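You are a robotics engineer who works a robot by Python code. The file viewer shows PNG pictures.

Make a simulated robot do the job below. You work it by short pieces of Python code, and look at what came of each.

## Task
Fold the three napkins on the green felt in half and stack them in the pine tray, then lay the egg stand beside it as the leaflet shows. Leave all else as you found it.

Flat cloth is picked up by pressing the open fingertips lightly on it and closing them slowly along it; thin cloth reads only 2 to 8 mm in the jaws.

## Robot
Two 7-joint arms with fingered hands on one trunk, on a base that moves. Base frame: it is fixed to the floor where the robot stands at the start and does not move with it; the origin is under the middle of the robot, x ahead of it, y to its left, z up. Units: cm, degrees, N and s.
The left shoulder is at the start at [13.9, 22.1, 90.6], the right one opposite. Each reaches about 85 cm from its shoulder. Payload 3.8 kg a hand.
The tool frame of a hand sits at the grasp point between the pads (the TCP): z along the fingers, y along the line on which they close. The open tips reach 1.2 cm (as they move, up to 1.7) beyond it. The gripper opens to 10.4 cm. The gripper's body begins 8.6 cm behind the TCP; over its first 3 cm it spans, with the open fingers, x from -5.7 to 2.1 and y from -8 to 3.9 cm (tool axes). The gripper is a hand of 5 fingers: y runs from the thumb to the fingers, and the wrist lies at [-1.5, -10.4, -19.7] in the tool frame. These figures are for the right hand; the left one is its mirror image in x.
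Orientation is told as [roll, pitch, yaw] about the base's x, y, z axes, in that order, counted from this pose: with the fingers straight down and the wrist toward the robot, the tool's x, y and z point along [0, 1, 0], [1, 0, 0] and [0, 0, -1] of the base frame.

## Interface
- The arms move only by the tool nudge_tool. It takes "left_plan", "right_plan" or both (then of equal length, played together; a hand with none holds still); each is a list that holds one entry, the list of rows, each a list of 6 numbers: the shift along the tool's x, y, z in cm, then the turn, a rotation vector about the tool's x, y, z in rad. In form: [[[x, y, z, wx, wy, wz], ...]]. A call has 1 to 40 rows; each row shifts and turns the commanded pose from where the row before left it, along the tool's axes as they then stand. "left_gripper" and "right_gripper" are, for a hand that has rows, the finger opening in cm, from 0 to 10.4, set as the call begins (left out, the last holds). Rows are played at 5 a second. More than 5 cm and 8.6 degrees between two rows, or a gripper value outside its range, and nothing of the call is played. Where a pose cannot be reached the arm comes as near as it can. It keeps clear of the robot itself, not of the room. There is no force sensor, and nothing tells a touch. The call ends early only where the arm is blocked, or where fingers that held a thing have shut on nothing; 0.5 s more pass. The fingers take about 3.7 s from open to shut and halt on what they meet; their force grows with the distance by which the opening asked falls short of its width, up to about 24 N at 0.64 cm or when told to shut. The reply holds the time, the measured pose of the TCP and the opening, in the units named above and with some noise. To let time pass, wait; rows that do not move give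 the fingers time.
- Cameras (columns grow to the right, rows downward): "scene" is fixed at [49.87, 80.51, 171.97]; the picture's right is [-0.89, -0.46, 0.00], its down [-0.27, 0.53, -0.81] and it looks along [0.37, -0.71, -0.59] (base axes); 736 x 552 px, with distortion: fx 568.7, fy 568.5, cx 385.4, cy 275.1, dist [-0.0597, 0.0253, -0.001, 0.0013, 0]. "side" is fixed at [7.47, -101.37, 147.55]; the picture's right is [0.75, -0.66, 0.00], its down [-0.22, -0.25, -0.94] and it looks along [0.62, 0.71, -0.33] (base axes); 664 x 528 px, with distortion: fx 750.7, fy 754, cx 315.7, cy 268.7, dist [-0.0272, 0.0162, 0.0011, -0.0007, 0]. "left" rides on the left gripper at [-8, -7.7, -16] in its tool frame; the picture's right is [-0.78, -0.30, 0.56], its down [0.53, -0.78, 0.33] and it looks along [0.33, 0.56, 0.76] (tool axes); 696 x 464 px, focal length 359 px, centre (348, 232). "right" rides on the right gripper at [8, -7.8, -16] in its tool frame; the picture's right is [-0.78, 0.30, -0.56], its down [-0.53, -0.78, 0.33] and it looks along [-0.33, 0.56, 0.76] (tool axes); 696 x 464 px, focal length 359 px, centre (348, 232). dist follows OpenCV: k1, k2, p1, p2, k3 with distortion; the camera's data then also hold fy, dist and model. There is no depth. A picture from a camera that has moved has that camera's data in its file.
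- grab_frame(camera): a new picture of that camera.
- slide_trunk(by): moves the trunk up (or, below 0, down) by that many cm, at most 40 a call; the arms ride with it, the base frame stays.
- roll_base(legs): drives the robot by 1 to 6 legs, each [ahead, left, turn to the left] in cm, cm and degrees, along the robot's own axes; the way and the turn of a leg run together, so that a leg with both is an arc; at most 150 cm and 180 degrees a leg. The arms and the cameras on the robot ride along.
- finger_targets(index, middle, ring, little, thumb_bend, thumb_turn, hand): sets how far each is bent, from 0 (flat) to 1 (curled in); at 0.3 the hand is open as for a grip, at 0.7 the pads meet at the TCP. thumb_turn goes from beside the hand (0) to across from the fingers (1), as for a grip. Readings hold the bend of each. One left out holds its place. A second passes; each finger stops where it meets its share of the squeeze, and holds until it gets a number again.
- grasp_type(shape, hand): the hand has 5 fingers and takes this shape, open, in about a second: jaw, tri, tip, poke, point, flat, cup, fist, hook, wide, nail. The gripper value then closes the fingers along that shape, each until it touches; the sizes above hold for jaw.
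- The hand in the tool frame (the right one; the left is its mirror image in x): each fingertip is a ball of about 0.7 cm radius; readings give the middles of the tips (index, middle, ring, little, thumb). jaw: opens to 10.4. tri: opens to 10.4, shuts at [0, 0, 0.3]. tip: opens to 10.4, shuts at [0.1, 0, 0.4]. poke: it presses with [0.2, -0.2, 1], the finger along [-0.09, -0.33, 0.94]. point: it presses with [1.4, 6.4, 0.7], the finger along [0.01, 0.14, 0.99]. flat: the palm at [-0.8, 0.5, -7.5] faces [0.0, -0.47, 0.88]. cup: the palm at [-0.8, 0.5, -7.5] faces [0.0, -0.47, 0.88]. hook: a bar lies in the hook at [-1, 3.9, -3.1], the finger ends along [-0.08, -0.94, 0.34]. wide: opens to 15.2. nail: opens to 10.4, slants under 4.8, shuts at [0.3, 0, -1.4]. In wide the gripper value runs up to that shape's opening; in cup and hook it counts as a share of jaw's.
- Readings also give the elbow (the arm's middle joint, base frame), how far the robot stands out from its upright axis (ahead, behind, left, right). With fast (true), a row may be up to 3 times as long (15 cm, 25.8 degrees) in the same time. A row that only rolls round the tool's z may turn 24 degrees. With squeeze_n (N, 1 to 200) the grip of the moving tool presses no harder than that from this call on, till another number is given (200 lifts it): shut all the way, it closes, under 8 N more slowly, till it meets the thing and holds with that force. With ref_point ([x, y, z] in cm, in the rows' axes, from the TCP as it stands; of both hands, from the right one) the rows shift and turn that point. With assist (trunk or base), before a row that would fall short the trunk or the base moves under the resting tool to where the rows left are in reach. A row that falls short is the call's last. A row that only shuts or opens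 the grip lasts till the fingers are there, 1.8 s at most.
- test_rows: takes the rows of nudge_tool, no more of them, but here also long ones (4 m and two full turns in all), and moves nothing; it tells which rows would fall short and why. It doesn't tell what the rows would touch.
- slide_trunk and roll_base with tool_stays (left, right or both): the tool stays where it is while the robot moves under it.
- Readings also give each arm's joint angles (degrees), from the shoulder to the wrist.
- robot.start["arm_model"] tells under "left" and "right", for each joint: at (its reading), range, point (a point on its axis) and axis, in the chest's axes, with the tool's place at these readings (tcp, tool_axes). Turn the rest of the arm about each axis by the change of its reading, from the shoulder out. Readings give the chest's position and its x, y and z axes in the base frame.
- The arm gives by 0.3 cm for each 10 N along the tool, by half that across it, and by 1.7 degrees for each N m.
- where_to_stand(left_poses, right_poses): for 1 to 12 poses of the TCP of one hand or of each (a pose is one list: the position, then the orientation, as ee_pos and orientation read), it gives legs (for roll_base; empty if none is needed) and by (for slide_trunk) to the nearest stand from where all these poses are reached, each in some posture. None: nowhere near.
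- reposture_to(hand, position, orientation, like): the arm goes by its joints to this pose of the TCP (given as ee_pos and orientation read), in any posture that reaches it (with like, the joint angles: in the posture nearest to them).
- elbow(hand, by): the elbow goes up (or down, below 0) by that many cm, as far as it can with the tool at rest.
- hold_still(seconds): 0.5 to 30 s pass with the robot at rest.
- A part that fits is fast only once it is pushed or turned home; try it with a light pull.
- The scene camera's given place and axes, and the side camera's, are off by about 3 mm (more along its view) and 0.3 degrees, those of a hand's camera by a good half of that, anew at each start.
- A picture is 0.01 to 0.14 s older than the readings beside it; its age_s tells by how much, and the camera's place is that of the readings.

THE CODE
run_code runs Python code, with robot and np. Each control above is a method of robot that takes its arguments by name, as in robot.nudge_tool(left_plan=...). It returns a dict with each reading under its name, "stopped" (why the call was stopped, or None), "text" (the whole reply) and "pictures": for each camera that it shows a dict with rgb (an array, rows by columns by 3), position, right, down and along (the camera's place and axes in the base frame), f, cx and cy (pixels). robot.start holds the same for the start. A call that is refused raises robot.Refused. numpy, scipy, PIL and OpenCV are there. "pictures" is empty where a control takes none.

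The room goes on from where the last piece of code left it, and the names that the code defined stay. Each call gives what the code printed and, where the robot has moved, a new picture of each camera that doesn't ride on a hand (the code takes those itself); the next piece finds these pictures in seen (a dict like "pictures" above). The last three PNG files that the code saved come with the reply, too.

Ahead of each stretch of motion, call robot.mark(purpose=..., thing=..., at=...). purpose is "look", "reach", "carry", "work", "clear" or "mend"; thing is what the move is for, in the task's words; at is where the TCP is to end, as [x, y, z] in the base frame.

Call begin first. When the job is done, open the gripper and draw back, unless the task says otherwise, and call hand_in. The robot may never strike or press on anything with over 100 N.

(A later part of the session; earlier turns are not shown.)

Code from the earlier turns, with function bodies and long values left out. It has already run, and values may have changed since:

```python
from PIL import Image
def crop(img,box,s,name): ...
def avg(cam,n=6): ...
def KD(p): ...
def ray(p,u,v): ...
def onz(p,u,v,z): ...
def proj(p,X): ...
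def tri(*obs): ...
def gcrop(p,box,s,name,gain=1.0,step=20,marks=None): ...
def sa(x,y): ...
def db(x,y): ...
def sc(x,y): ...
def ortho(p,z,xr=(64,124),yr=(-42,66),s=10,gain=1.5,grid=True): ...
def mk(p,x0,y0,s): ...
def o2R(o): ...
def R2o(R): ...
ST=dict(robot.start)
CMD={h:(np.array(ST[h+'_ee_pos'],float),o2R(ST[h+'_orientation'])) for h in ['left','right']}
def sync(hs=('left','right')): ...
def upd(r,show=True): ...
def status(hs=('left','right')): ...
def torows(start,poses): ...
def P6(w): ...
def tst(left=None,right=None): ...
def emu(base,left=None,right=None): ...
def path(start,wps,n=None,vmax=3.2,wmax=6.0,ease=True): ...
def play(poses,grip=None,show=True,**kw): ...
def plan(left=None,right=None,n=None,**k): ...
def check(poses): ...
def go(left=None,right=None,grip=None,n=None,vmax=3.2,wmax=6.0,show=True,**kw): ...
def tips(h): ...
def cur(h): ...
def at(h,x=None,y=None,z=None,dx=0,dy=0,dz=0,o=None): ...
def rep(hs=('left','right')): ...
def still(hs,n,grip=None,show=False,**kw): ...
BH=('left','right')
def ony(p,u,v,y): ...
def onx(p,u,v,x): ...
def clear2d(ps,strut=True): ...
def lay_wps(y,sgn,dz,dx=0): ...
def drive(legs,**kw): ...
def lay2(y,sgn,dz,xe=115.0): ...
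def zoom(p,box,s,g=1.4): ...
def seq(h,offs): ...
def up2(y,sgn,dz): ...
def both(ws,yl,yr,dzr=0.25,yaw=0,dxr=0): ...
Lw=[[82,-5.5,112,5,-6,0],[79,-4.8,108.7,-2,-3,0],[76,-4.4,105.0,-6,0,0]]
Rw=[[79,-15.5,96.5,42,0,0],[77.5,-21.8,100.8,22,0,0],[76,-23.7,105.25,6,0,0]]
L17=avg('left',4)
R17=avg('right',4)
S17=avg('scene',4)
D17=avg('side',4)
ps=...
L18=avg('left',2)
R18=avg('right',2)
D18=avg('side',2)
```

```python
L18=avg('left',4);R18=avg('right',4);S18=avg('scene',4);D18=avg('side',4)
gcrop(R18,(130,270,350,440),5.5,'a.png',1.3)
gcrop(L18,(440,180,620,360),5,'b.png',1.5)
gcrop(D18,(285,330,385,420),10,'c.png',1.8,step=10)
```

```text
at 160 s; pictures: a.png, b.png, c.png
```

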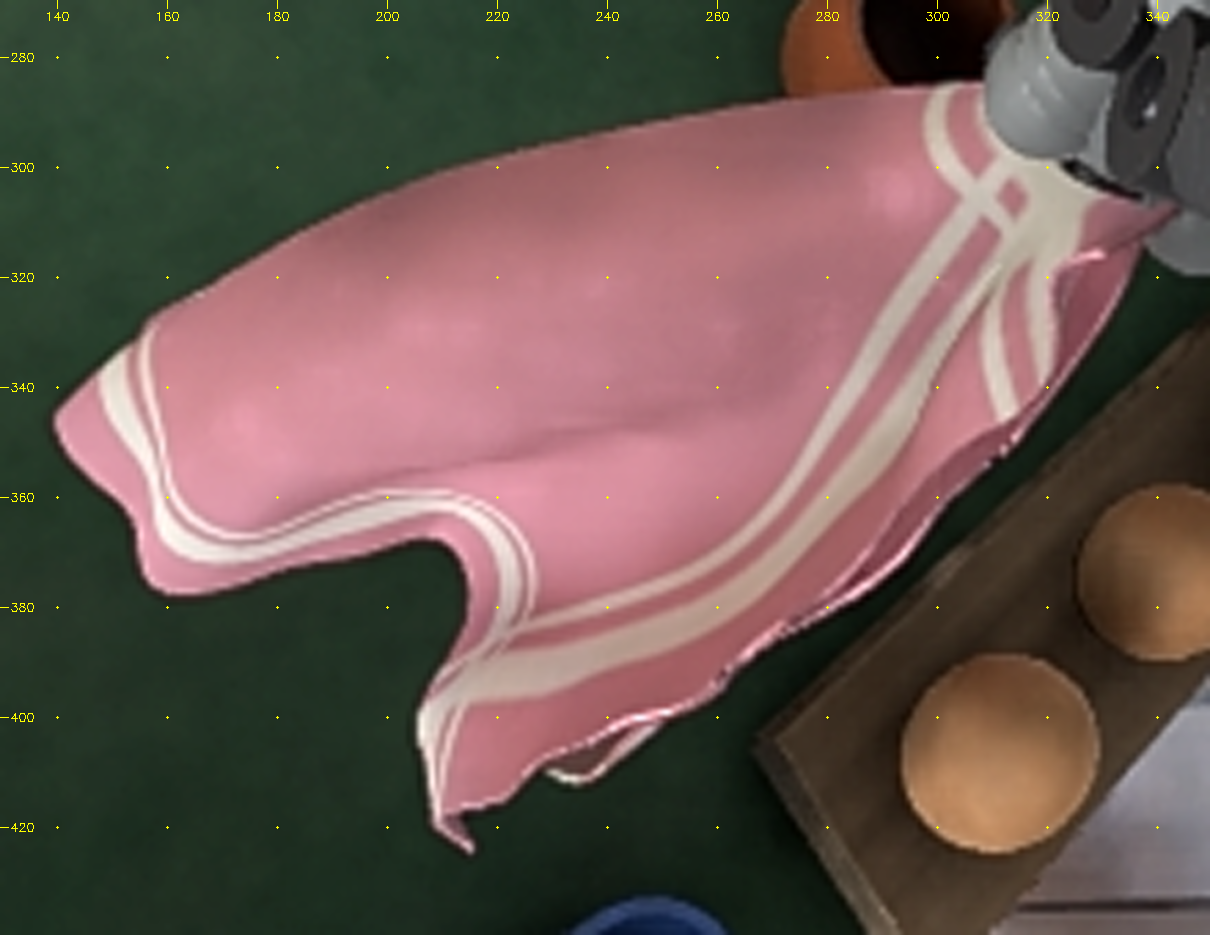

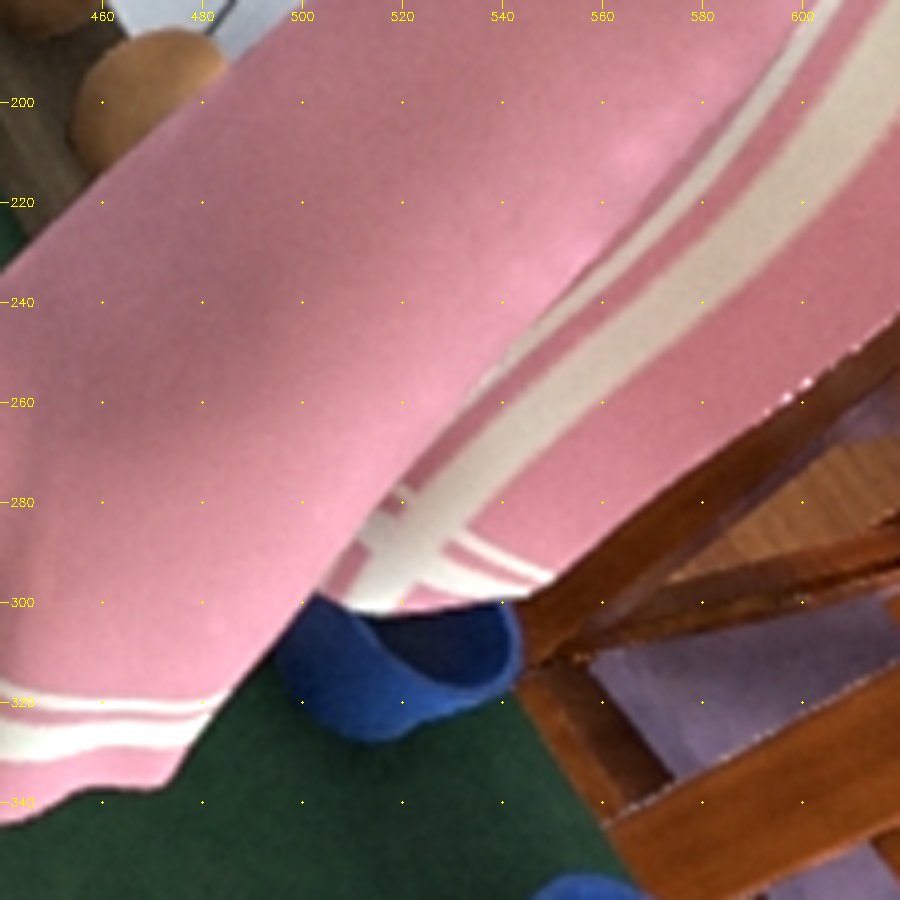

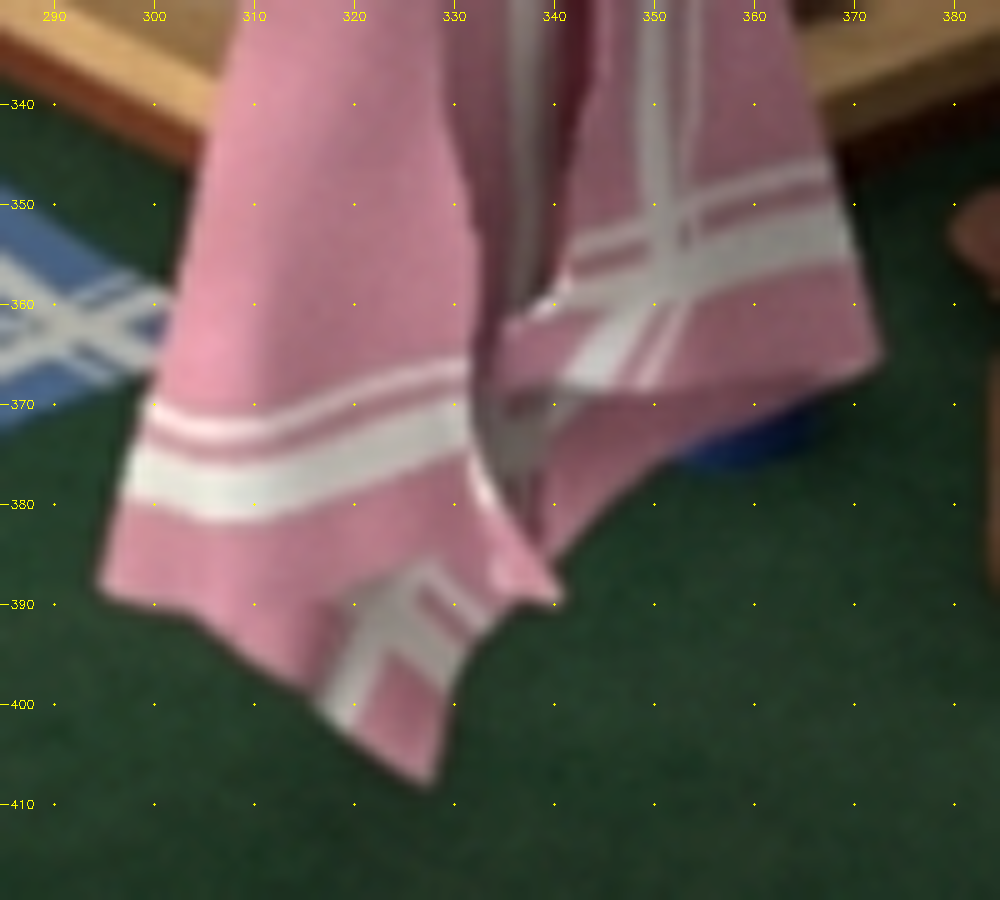

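```python
print('A corner',tri((R18,215.5,424.5),(D18,341,390)))
print('A cross',tri((R18,214,394),(L18,521,290)))
print('A edge at thin stripe',tri((R18,209,417),(L18,549,295)),tri((R18,209,417),(D18,331.5,368)))
print('inner bend',tri((R18,224,384),(L18,519,277)))
for q in [(245,400),(275,383)]:
    o,d=ray(R18,*q)
    best=[]
    for t in np.arange(20,36,0.1):
        X=o+d*t; u,v=proj(L18,X)[0]
        ve=np.interp(u,[549,572,598,620,660],[295,279,260,243,205])
        best.append((abs(v-ve),t))
    t=min(best)[1]; print('edge',q,o+d*t)
print('near bulge',tri((R18,160,377),(D18,294.5,389)),tri((R18,160,377),(L18,472,337)))
print('other corner',tri((D18,333,368),(R18,232,411)))
print(tips('right')[[0,1,4]])
```

```text
A corner (array([ 80.95, -24.27,  90.  ]), [0.14, 0.14])
A cross (array([ 81.7 , -21.68,  92.32]), [0.03, 0.03])
A edge at thin stripe (array([ 80.11, -22.79,  93.65]), [0.09, 0.09]) (array([ 80.03, -22.8 ,  93.58]), [0.0, 0.0])
inner bend (array([ 82.62, -21.44,  93.16]), [0.03, 0.03])
edge (245, 400) [ 80.09 -22.03 102.74]
edge (275, 383) [ 81.14 -21.9  105.86]
near bulge (array([ 78.72, -16.96,  88.27]), [1.18, 1.18]) (array([ 79.79, -17.61,  87.96]), [0.01, 0.01])
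other corner (array([ 81.02, -23.23,  93.76]), [0.85, 0.85])
[[ 82.63 -18.08 113.64]
 [ 83.55 -19.96 113.61]
 [ 83.26 -18.82 113.8 ]]
at 160 s; pictures: none, as the robot has not moved
```

```python
for yaw,pos,ly,lp in [(-50,[91,-4,114],62,[83.3,0,95]),(-75,[89,-8,114],37,[83,-0.5,95]),(-90,[88,-10,114],22,[84,-2,95])]:
    print(yaw)
    ps=plan(left=[[82,2,98,-55,0,ly/2],lp+[-58,0,ly]],right=[[86,-14,114,0,-6,(30+yaw)/2],pos+[0,-6,yaw]],vmax=2,wmax=6)
    print(len(ps['left']),check(ps))
```

```text
-50
left hand would fall short: row 6, 7, 9 (row 6: joint 4 at its end (1 is at the shoulder); short by 0.4 cm and 2.0 degrees; another posture of the arm reaches the last pose; with assist the robot looks for a place from which the rows are in reach)
right hand would fall short: row 15, 16, 17, 18 (row 15: joint 2 at its end (1 is at the shoulder); short by 1.5 cm and 5.0 degrees; another posture of the arm reaches the last pose; with assist the robot looks for a place from which the rows are in reach)
left fingertips at the last pose, as now bent (base frame): [[85.1, 1.5, 95.5], [84.3, 2.1, 94.0], [77.7, 2.1, 95.8], [76.6, 2.6, 95.2], [82.4, -2.3, 95.0]]
right fingertips at the last pose, as now bent (base frame): [[91.9, -3.6, 113.7], [90.3, -4.7, 113.6], [88.4, -4.9, 120.6], [87.4, -5.6, 120.9], [91.3, -4.3, 113.9]]
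19 False
-75
left hand would fall short: row 10 (row 10: joint 4 at its end (1 is at the shoulder); short by 0.3 cm and 2.0 degrees; another posture of the arm reaches the last pose; with assist the robot looks for a place from which the rows are in reach)
right hand would fall short: row 18, 19, 20, 21, 22, 23 (row 18: joint 2, 6 at its end (1 is at the shoulder); short by 0.5 cm and 3.0 degrees; another posture of the arm reaches the last pose; with assist the robot looks for a place from which the rows are in reach)
left fingertips at the last pose, as now bent (base frame): [[85.3, 0.1, 95.5], [84.8, 1.0, 94.0], [78.8, 3.8, 95.8], [78.0, 4.7, 95.2], [81.2, -2.2, 95.0]]
right fingertips at the last pose, as now bent (base frame): [[90.1, -8.0, 113.6], [88.1, -8.4, 113.6], [86.3, -7.8, 120.5], [85.1, -8.0, 120.9], [89.3, -8.4, 113.9]]
25 False
-90
right hand would fall short: row 19, 20, 21, 22, 23, 24 (row 19: joint 2, 6 at its end (1 is at the shoulder); short by 0.4 cm and 3.0 degrees; another posture of the arm reaches the last pose; with assist the robot looks for a place from which the rows are in reach)
left fingertips at the last pose, as now bent (base frame): [[86.5, -2.0, 95.5], [86.2, -1.1, 94.0], [81.1, 3.2, 95.8], [80.6, 4.2, 95.2], [81.9, -3.2, 95.0]]
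right fingertips at the last pose, as now bent (base frame): [[89.1, -10.3, 113.7], [87.1, -10.1, 113.6], [85.5, -9.1, 120.6], [84.3, -8.9, 121.0], [88.2, -10.5, 113.9]]
28 False
at 160 s; pictures: scene, side
```

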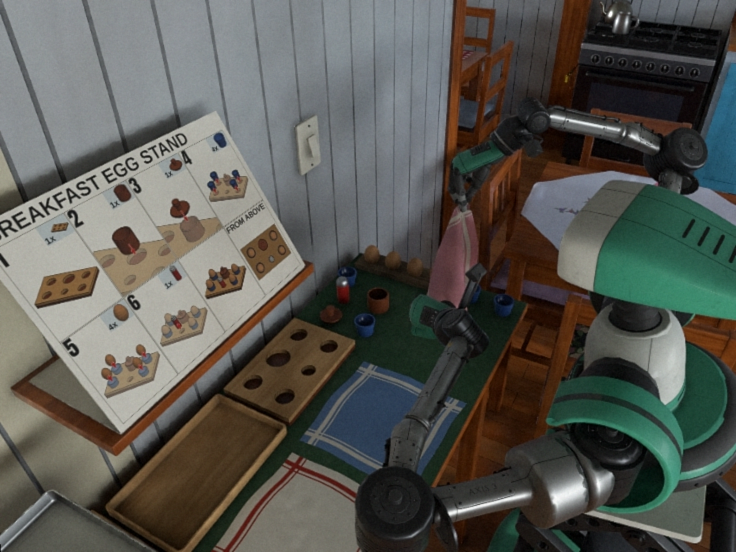

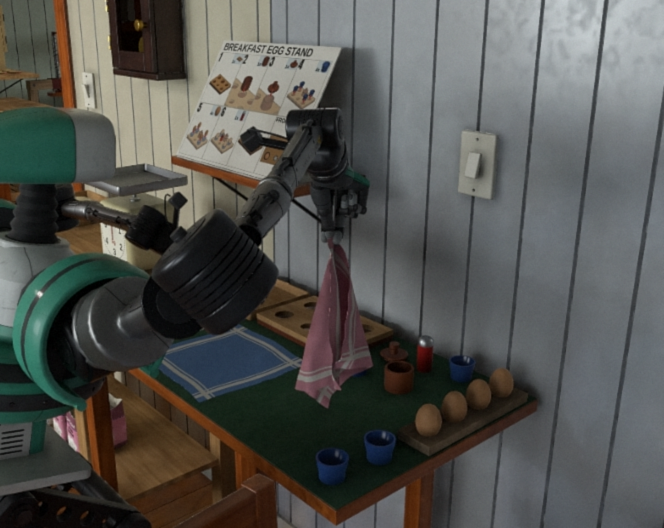

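```python
def flap(yaw,pos):
    a=np.radians(yaw-30); Rz=np.array([[np.cos(a),-np.sin(a),0],[np.sin(a),np.cos(a),0],[0,0,1]])
    g=np.array(pos)+Rz@np.array([-1.9,-3.5,-21.8]); az=-128+yaw-30+360
    return g,az
for yaw,pitch,pos in [(-35,-6,[93,-14,115]),(-45,-15,[93,-14,115]),(-55,-25,[93,-14,115]),(-65,-25,[93,-14,115]),(-55,-15,[93,-20,115])]:
    g,az=flap(yaw,pos); ly=az-90
    Rl=o2R([-50,0,ly]); pre=g-5*Rl[:,2]
    ps=plan(left=[[84,-6,99,-52,0,ly/2],list(pre)+[-50,0,ly],list(g)+[-50,0,ly]],right=[[88,-17,115,0,(pitch-6)/2,(30+yaw)/2],pos+[0,pitch,yaw]],vmax=2,wmax=6)
    t=robot.test_rows(**{h+'_plan':[torows(CMD[h],ps[h])] for h in BH})['text']
    print(yaw,pitch,g,ly,[l[:130] for l in t.split('\n') if 'fingertips' not in l])
```

```text
-35 -6 [ 89.02 -13.76  93.2 ] 77 ['left hand would fall short: row 13, 14, 15, 16 (row 13: joint 6, 7 at its end (1 is at the shoulder); short by 1.1 cm and 7.0 degr']
-45 -15 [ 89.13 -13.07  93.2 ] 67 ['left hand would fall short: row 13, 14 (row 13: joint 6, 7 at its end (1 is at the shoulder); short by 1.1 cm and 6.0 degrees; ano']
-55 -25 [ 89.35 -12.41  93.2 ] 57 ['right hand would fall short: row 19 (row 19: joint 2, 6 at its end (1 is at the shoulder); short by 0.4 cm and 2.0 degrees; anothe']
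-65 -25 [ 89.68 -11.8   93.2 ] 47 ['right hand would fall short: row 19, 20, 21 (row 19: joint 2, 6 at its end (1 is at the shoulder); short by 0.6 cm and 4.0 degrees']
-55 -15 [ 89.35 -18.41  93.2 ] 57 ['every row is in reach']
at 160 s; pictures: scene, side
```

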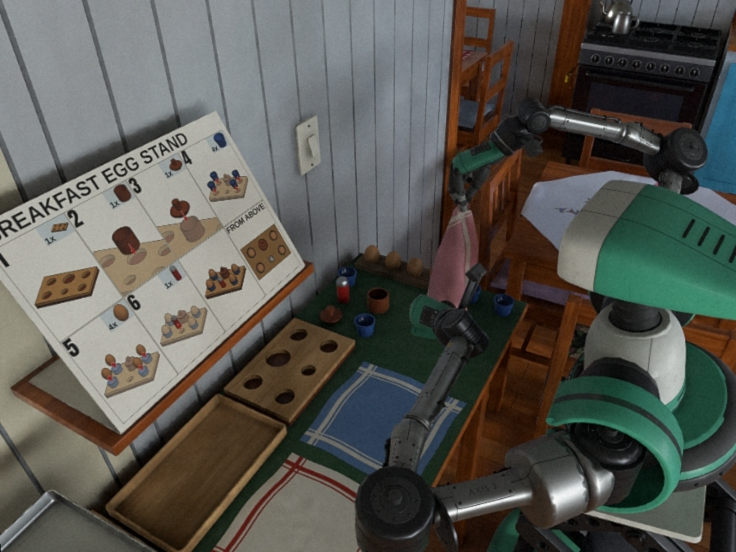

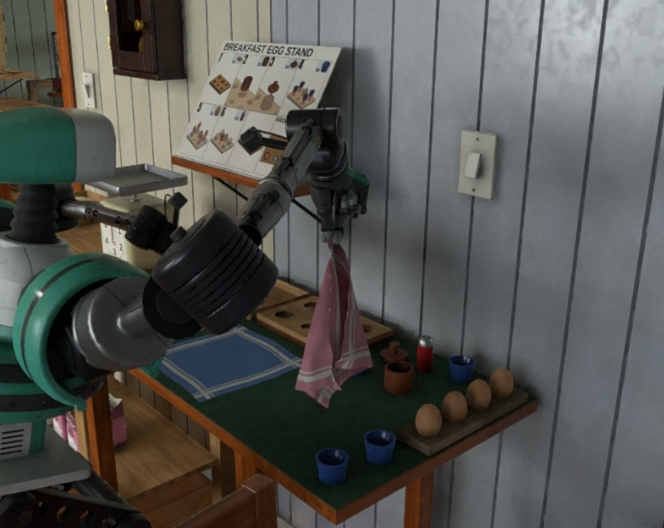

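```python
g,az=flap(-55,[92.5,-20,116]); Rl=o2R([-50,0,50]); pre=g-7.5*Rl[:,2]; print(g,pre)
ps=plan(left=[[82,-6,100,-52,0,25],list(pre)+[-50,0,50]],right=[[88,-19.5,115.5,0,-10,-12],[92.5,-20,116,0,-15,-55]],vmax=2,wmax=5)
assert check(ps)
play(ps)
upd(robot.hold_still(seconds=1.0),False)
L19=avg('left',3);R19=avg('right',3);S19=avg('scene',3);D19=avg('side',3)
gcrop(L19,(280,100,600,380),3.5,'a.png',1.6)
gcrop(R19,(60,230,400,464),3.5,'b.png',1.5)
gcrop(D19,(300,230,460,420),5,'c.png',1.7)
```

```text
[ 88.85 -18.41  94.2 ] [ 84.45 -14.72  99.02]
t 165.9 stopped None base [38.15, 4.18, 0.0]
  left [ 84.43 -14.84  98.96] [-50.1  -0.2  49.9] w 3.38 err [-0.02 -0.12 -0.06] elbow [ 73.72  19.42 109.49]
  right [ 92.55 -20.17 115.98] [  0.  -14.9 -54.9] w 0.0 err [ 0.05 -0.17 -0.02] elbow [ 59.51 -31.89 129.39]
at 167 s; pictures: scene, side, a.png, b.png, c.png
```

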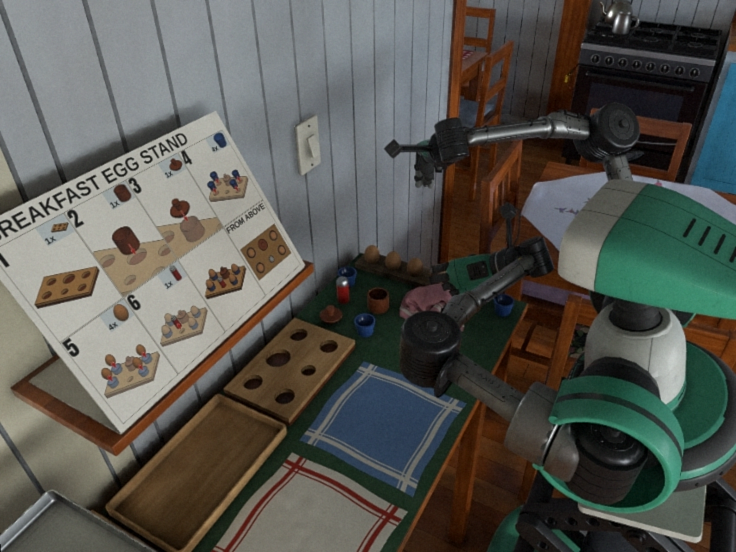

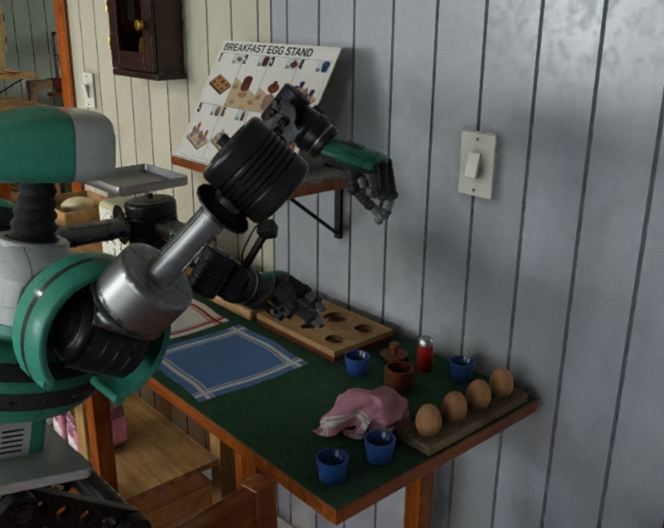

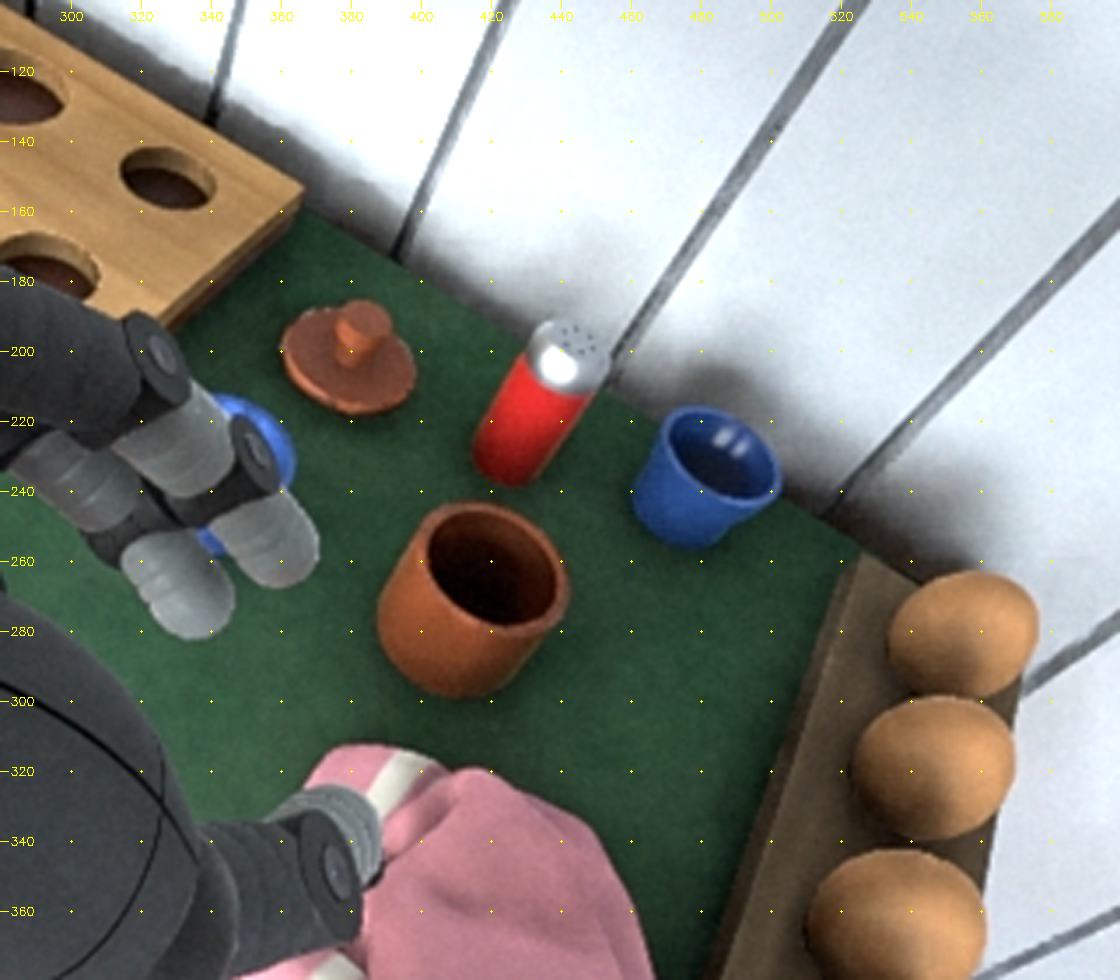

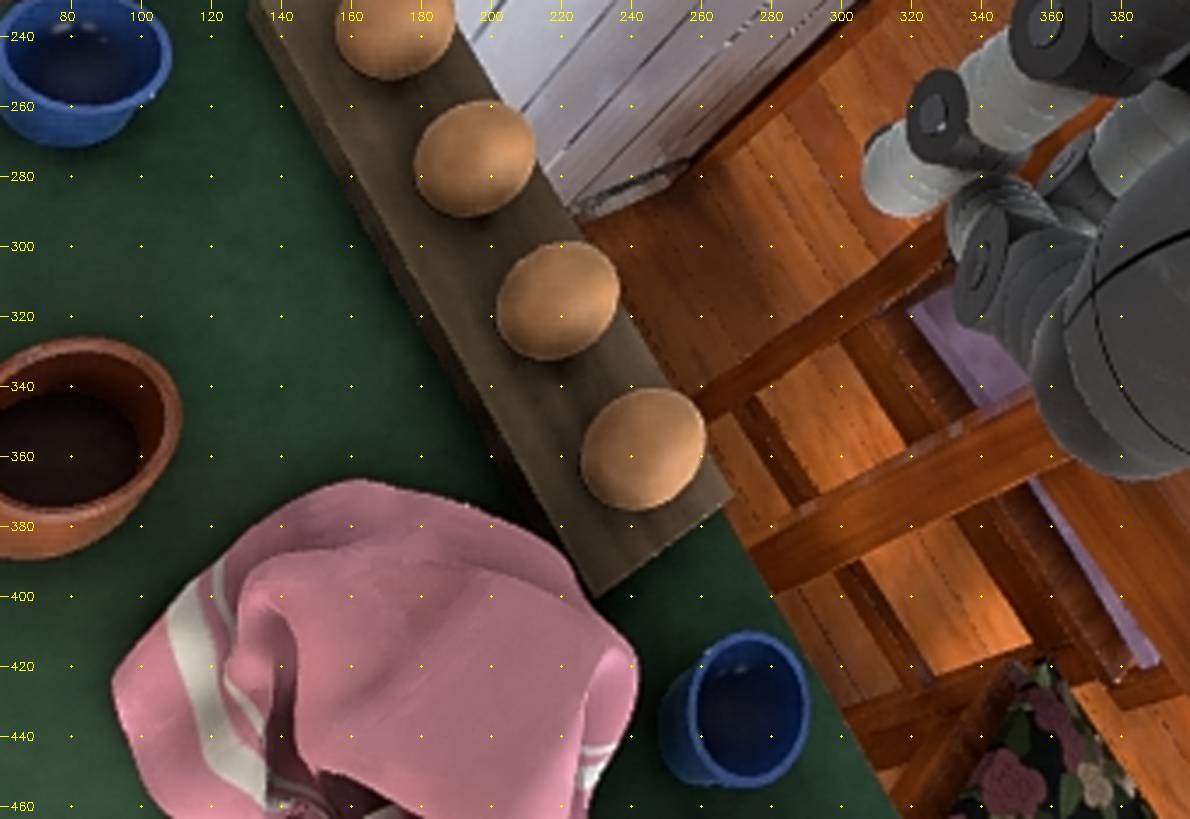

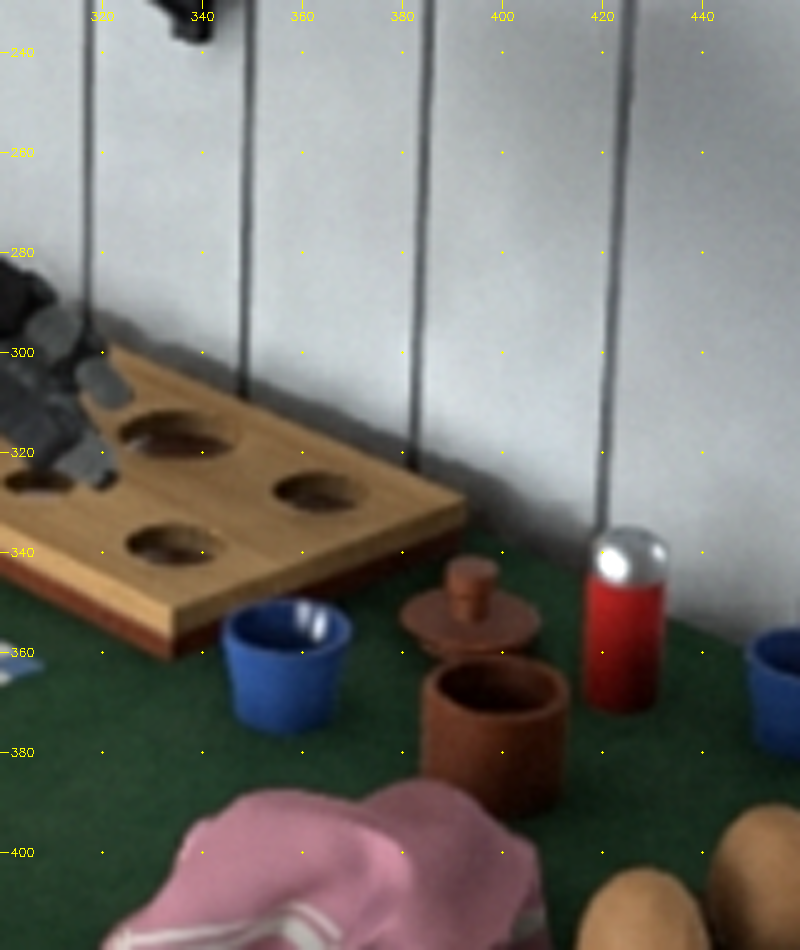

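```python
D19=avg('side',8);S19=avg('scene',6)
gcrop(D19,(300,375,425,455),9,'a.png',1.8,step=10)
gcrop(L19,(300,290,520,464),5,'b.png',1.5)
gcrop(S19,(385,270,480,335),10,'c.png',2,step=10)
print(ST['right_fingertips'],ST['right_bend'])
```

```text
[[1.3, 0.35, 0.53], [-1.28, 0.0, 0.42], [-2.52, -0.64, -6.06], [-3.56, -0.78, -6.63], [-0.1, 0.1, -0.41]] [0.67, 0.71, 0.99, 0.99, 0.76, 1.0]
at 167 s; pictures: a.png, b.png, c.png
```

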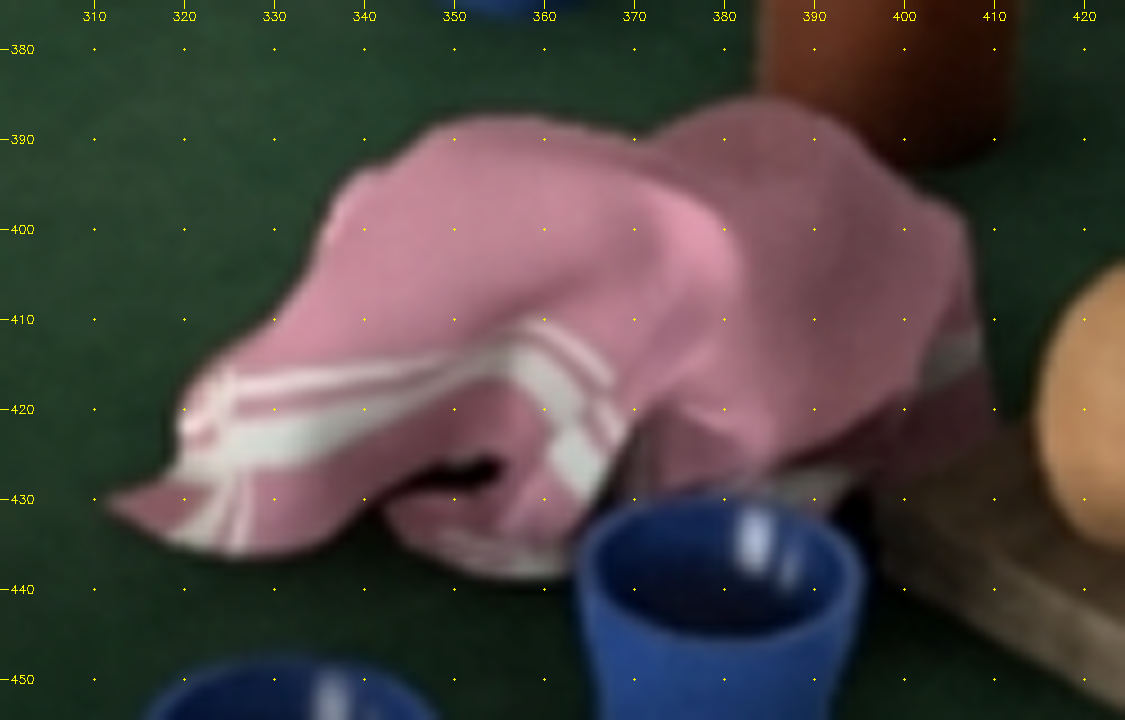

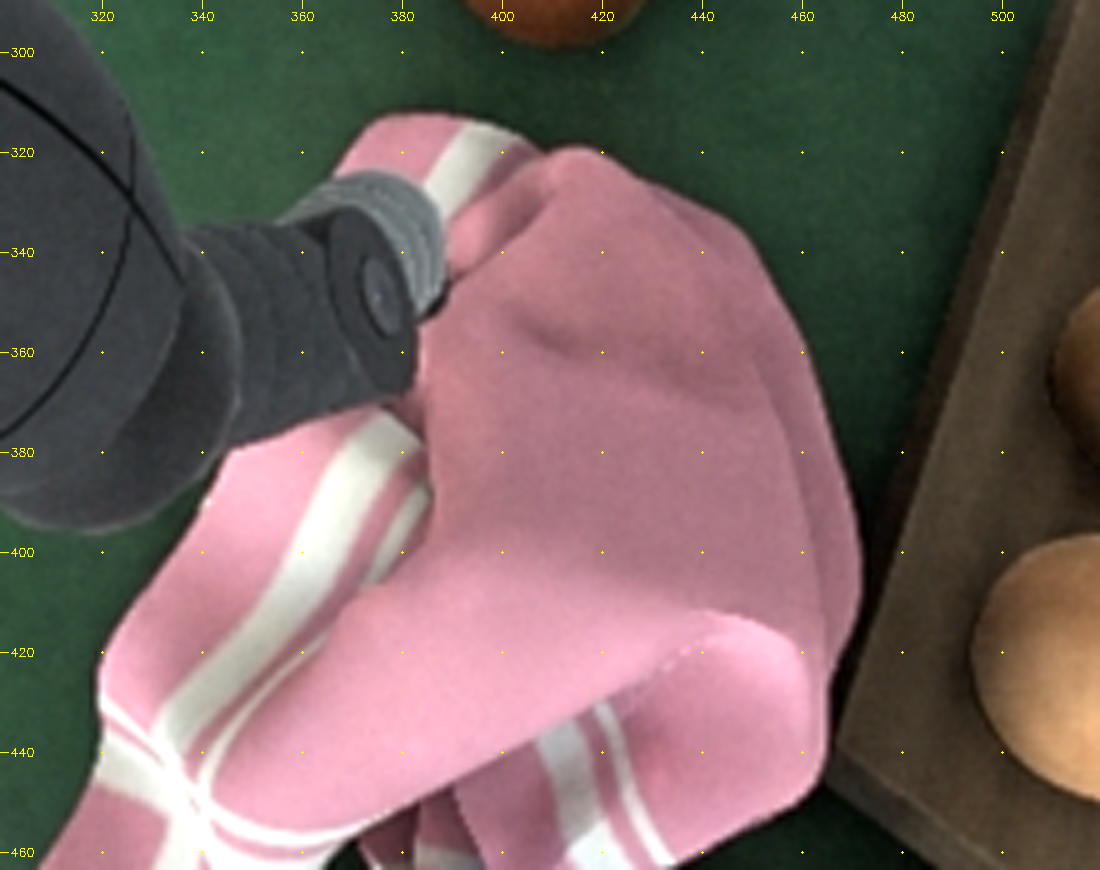

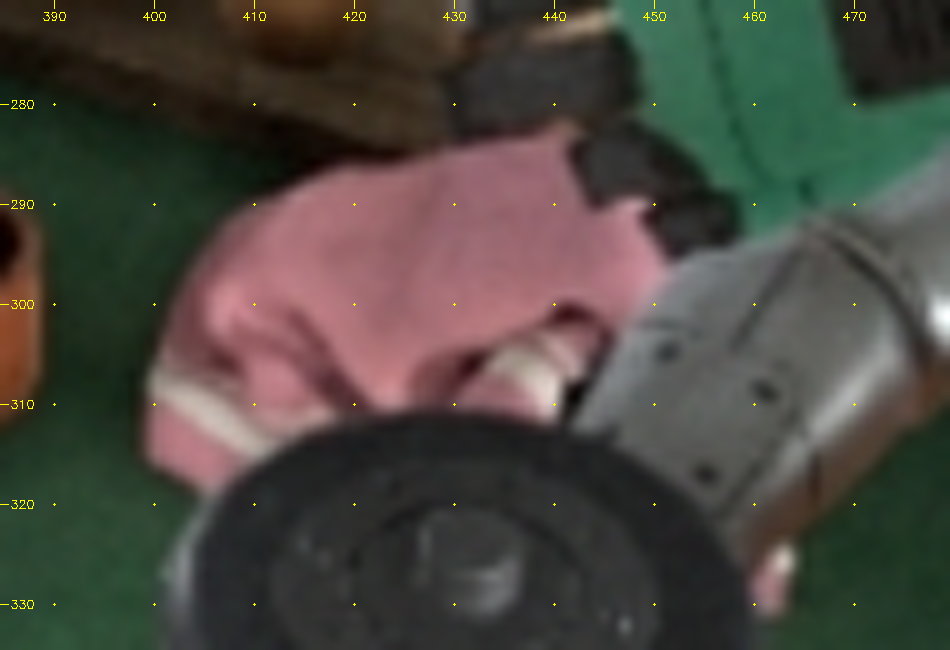

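```python
robot.mark(purpose='mend',thing='pink napkin (fallen in a heap)',at=[80,-8,91])
ps=plan(left=[[82,-8,98,-28,0,25],[80,-6,93,-8,0,0]],right=[[88,-23,107,3,-8,-25],[81,-26,94,8,0,0]],vmax=2.6,wmax=5)
assert check(ps)
play(ps,grip={'right':3.2})
upd(robot.grasp_type(shape='tip',hand='left'),False);upd(robot.grasp_type(shape='tip',hand='right'),False)
print(ST['left_fingertips'],ST['right_fingertips'])
L20=avg('left',4);R20=avg('right',4);S20=avg('scene',4);D20=avg('side',4)
Image.fromarray(np.vstack([zoom(L20,(340,0,696,300),3.2,1.4),zoom(R20,(20,100,376,400),3.2,1.4)])).save('a.png')
```

```text
t 171.2 stopped None base [38.15, 4.18, 0.0]
  left [80.09 -6.12 93.01] [-7.9  0.3 -0.1] w 3.38 err [ 0.09 -0.12  0.01] elbow [ 74.   30.8 112.2]
  right [ 81.09 -26.12  93.98] [ 7.9 -0.2  0. ] w 3.23 err [ 0.09 -0.12 -0.02] elbow [ 44.1  -46.59 102.4 ]
[[0.03, 5.86, 0.2], [0.99, -0.48, -4.65], [2.47, -0.66, -5.44], [3.64, -0.81, -6.23], [0.09, -6.07, 0.23]] [[0.02, 5.88, 0.37], [-0.87, -0.38, -4.39], [-2.49, -0.7, -5.43], [-3.65, -0.81, -6.14], [-0.02, -5.83, 0.19]]
at 182 s; pictures: scene, side, a.png
```

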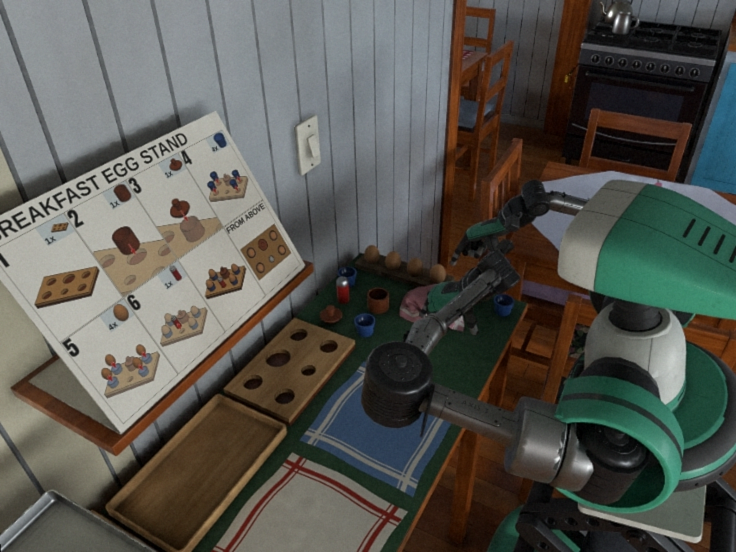

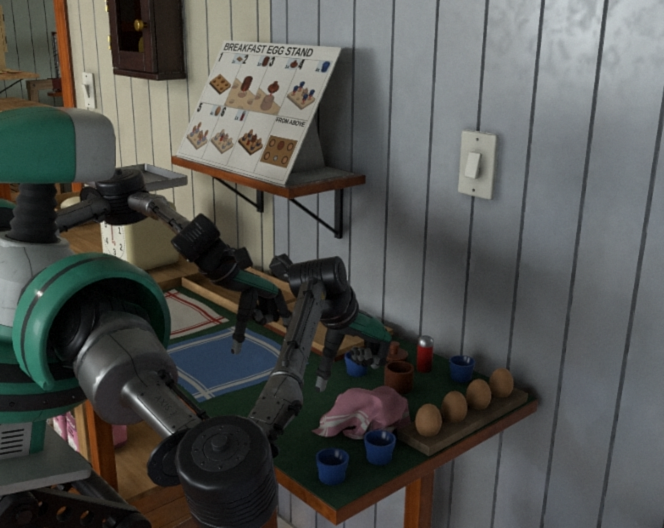

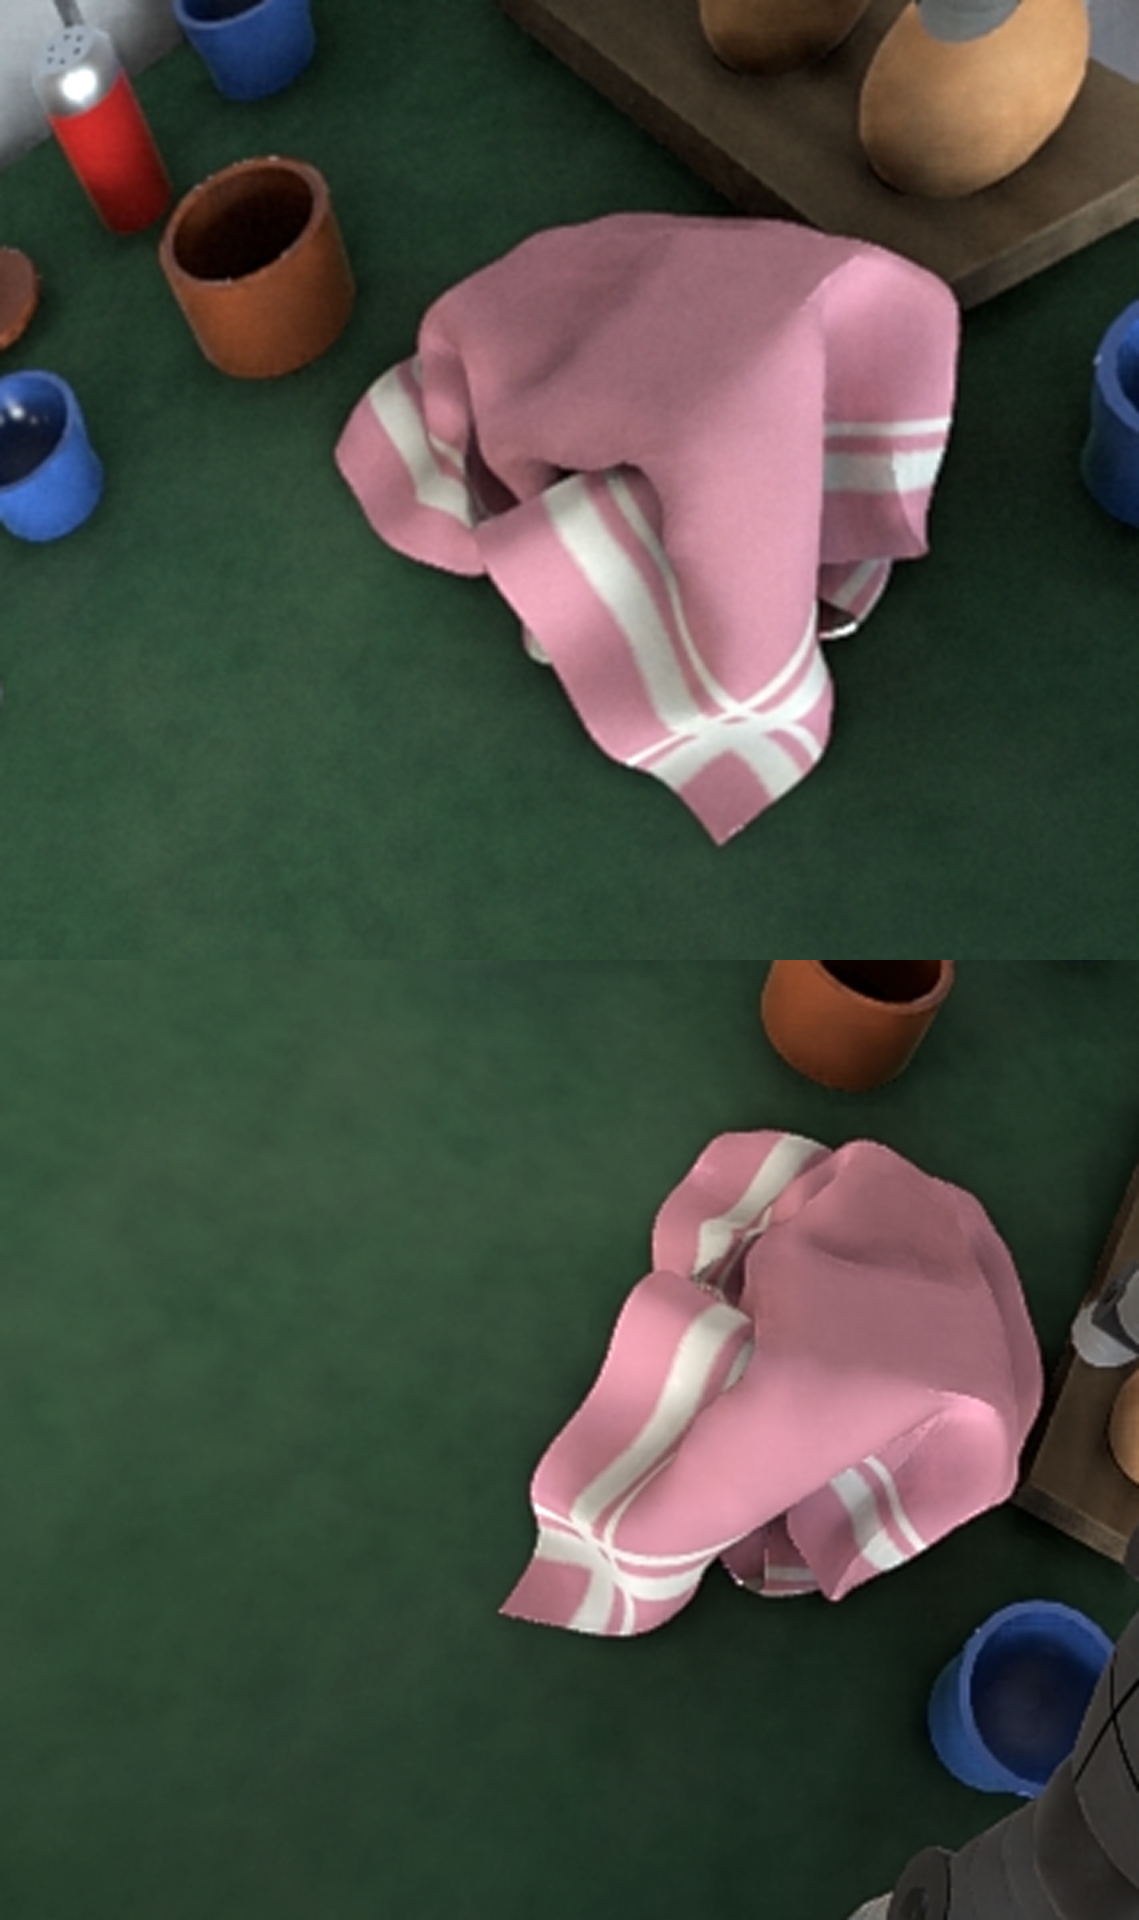

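```python
l20=mk(L20,340,0,3.2); r20=lambda x,y: mk(R20,20,100,3.2)(x,y-960); dd20=mk(D19,300,375,9)
print('K',tri(l20(720,845),r20(500,1610),dd20(107,503)))
print('cross',tri(l20(735,738),r20(592,1570)))
print('thin cross',tri(l20(735,710),r20(607,1553)))
print('left edge thin',tri(l20(628,764),r20(533,1507)))
print('right edge thin',tri(l20(822,755),r20(628,1633),dd20(238,553)))
print('left edge end',tri(l20(478,530),r20(655,1272)))
print('M?',tri(l20(926,552),r20(835,1598)))
print('under right',tri(l20(845,635),r20(745,1585)),'under left',onz(*l20(540,660),80.6))
print('ridge top',tri(l20(815,300),r20(940,1392)))
Image.fromarray(np.hstack([ortho(L20,80.5,xr=(72,102),yr=(-34,-8),s=25),ortho(R20,80.8,xr=(72,102),yr=(-34,-8),s=25)])).save('a.png')
```

```text
K (array([ 80.34, -18.15,  80.22]), [0.24, 0.27, 0.4])
cross (array([ 81.86, -19.56,  82.27]), [0.01, 0.01])
thin cross (array([ 82.11, -19.68,  83.16]), [0.02, 0.02])
left edge thin (array([ 82.8 , -17.57,  81.46]), [0.06, 0.06])
right edge thin (array([ 81.12, -21.07,  80.26]), [0.29, 0.28, 0.5])
left edge end (array([ 88.26, -17.29,  85.09]), [0.0, 0.0])
M? (array([ 83.94, -25.24,  81.98]), [0.07, 0.07])
under right (array([ 83.34, -23.05,  81.39]), [0.13, 0.13]) under left [ 86.65 -17.53  80.6 ]
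ridge top (array([ 87.51, -24.54,  87.72]), [0.08, 0.08])
at 182 s; pictures: a.png
```

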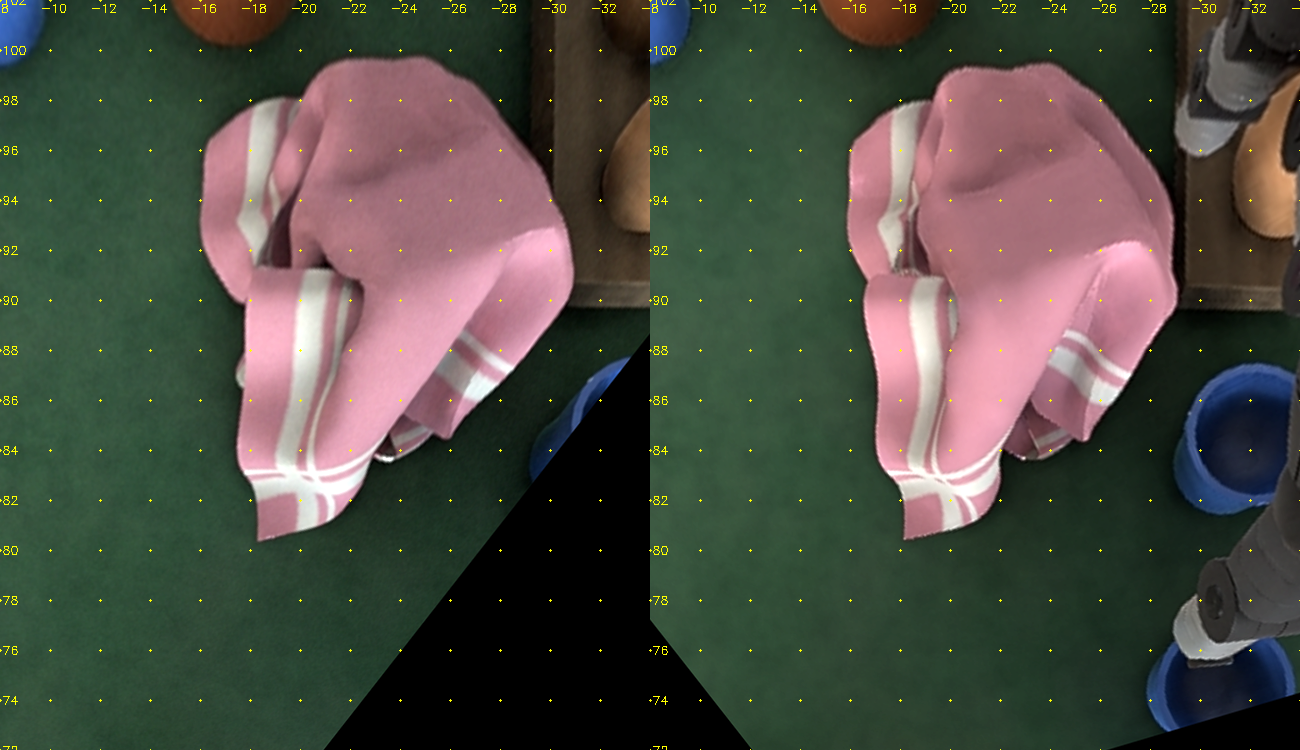

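```python
robot.mark(purpose='mend',thing='pink napkin (take the free corner)',at=[82,-19.6,82.3])
go(right=[[81,-21,90,0,0,35],[81.7,-19.4,85.5,-6,0,46],[81.95,-19.55,82.3,-6,0,46]],grip=4.6,vmax=2.0,wmax=5)
R21=avg('right',2);L21=avg('left',2)
Image.fromarray(np.hstack([zoom(R21,(246,190,446,400),3.5),zoom(L21,(486,100,686,310),3.5)])).save('a.png')
print(tips('right')[[0,4]])
```

```text
t 186.9 stopped None base [38.15, 4.18, 0.0]
  right [ 81.99 -19.59  82.24] [-5.9  0.1 46.1] w 4.6 err [ 0.04 -0.04 -0.06] elbow [ 49.2  -46.89 108.89]
[[ 84.08 -17.4   81.87]
 [ 79.9  -21.89  81.96]]
at 187 s; pictures: scene, side, a.png
```

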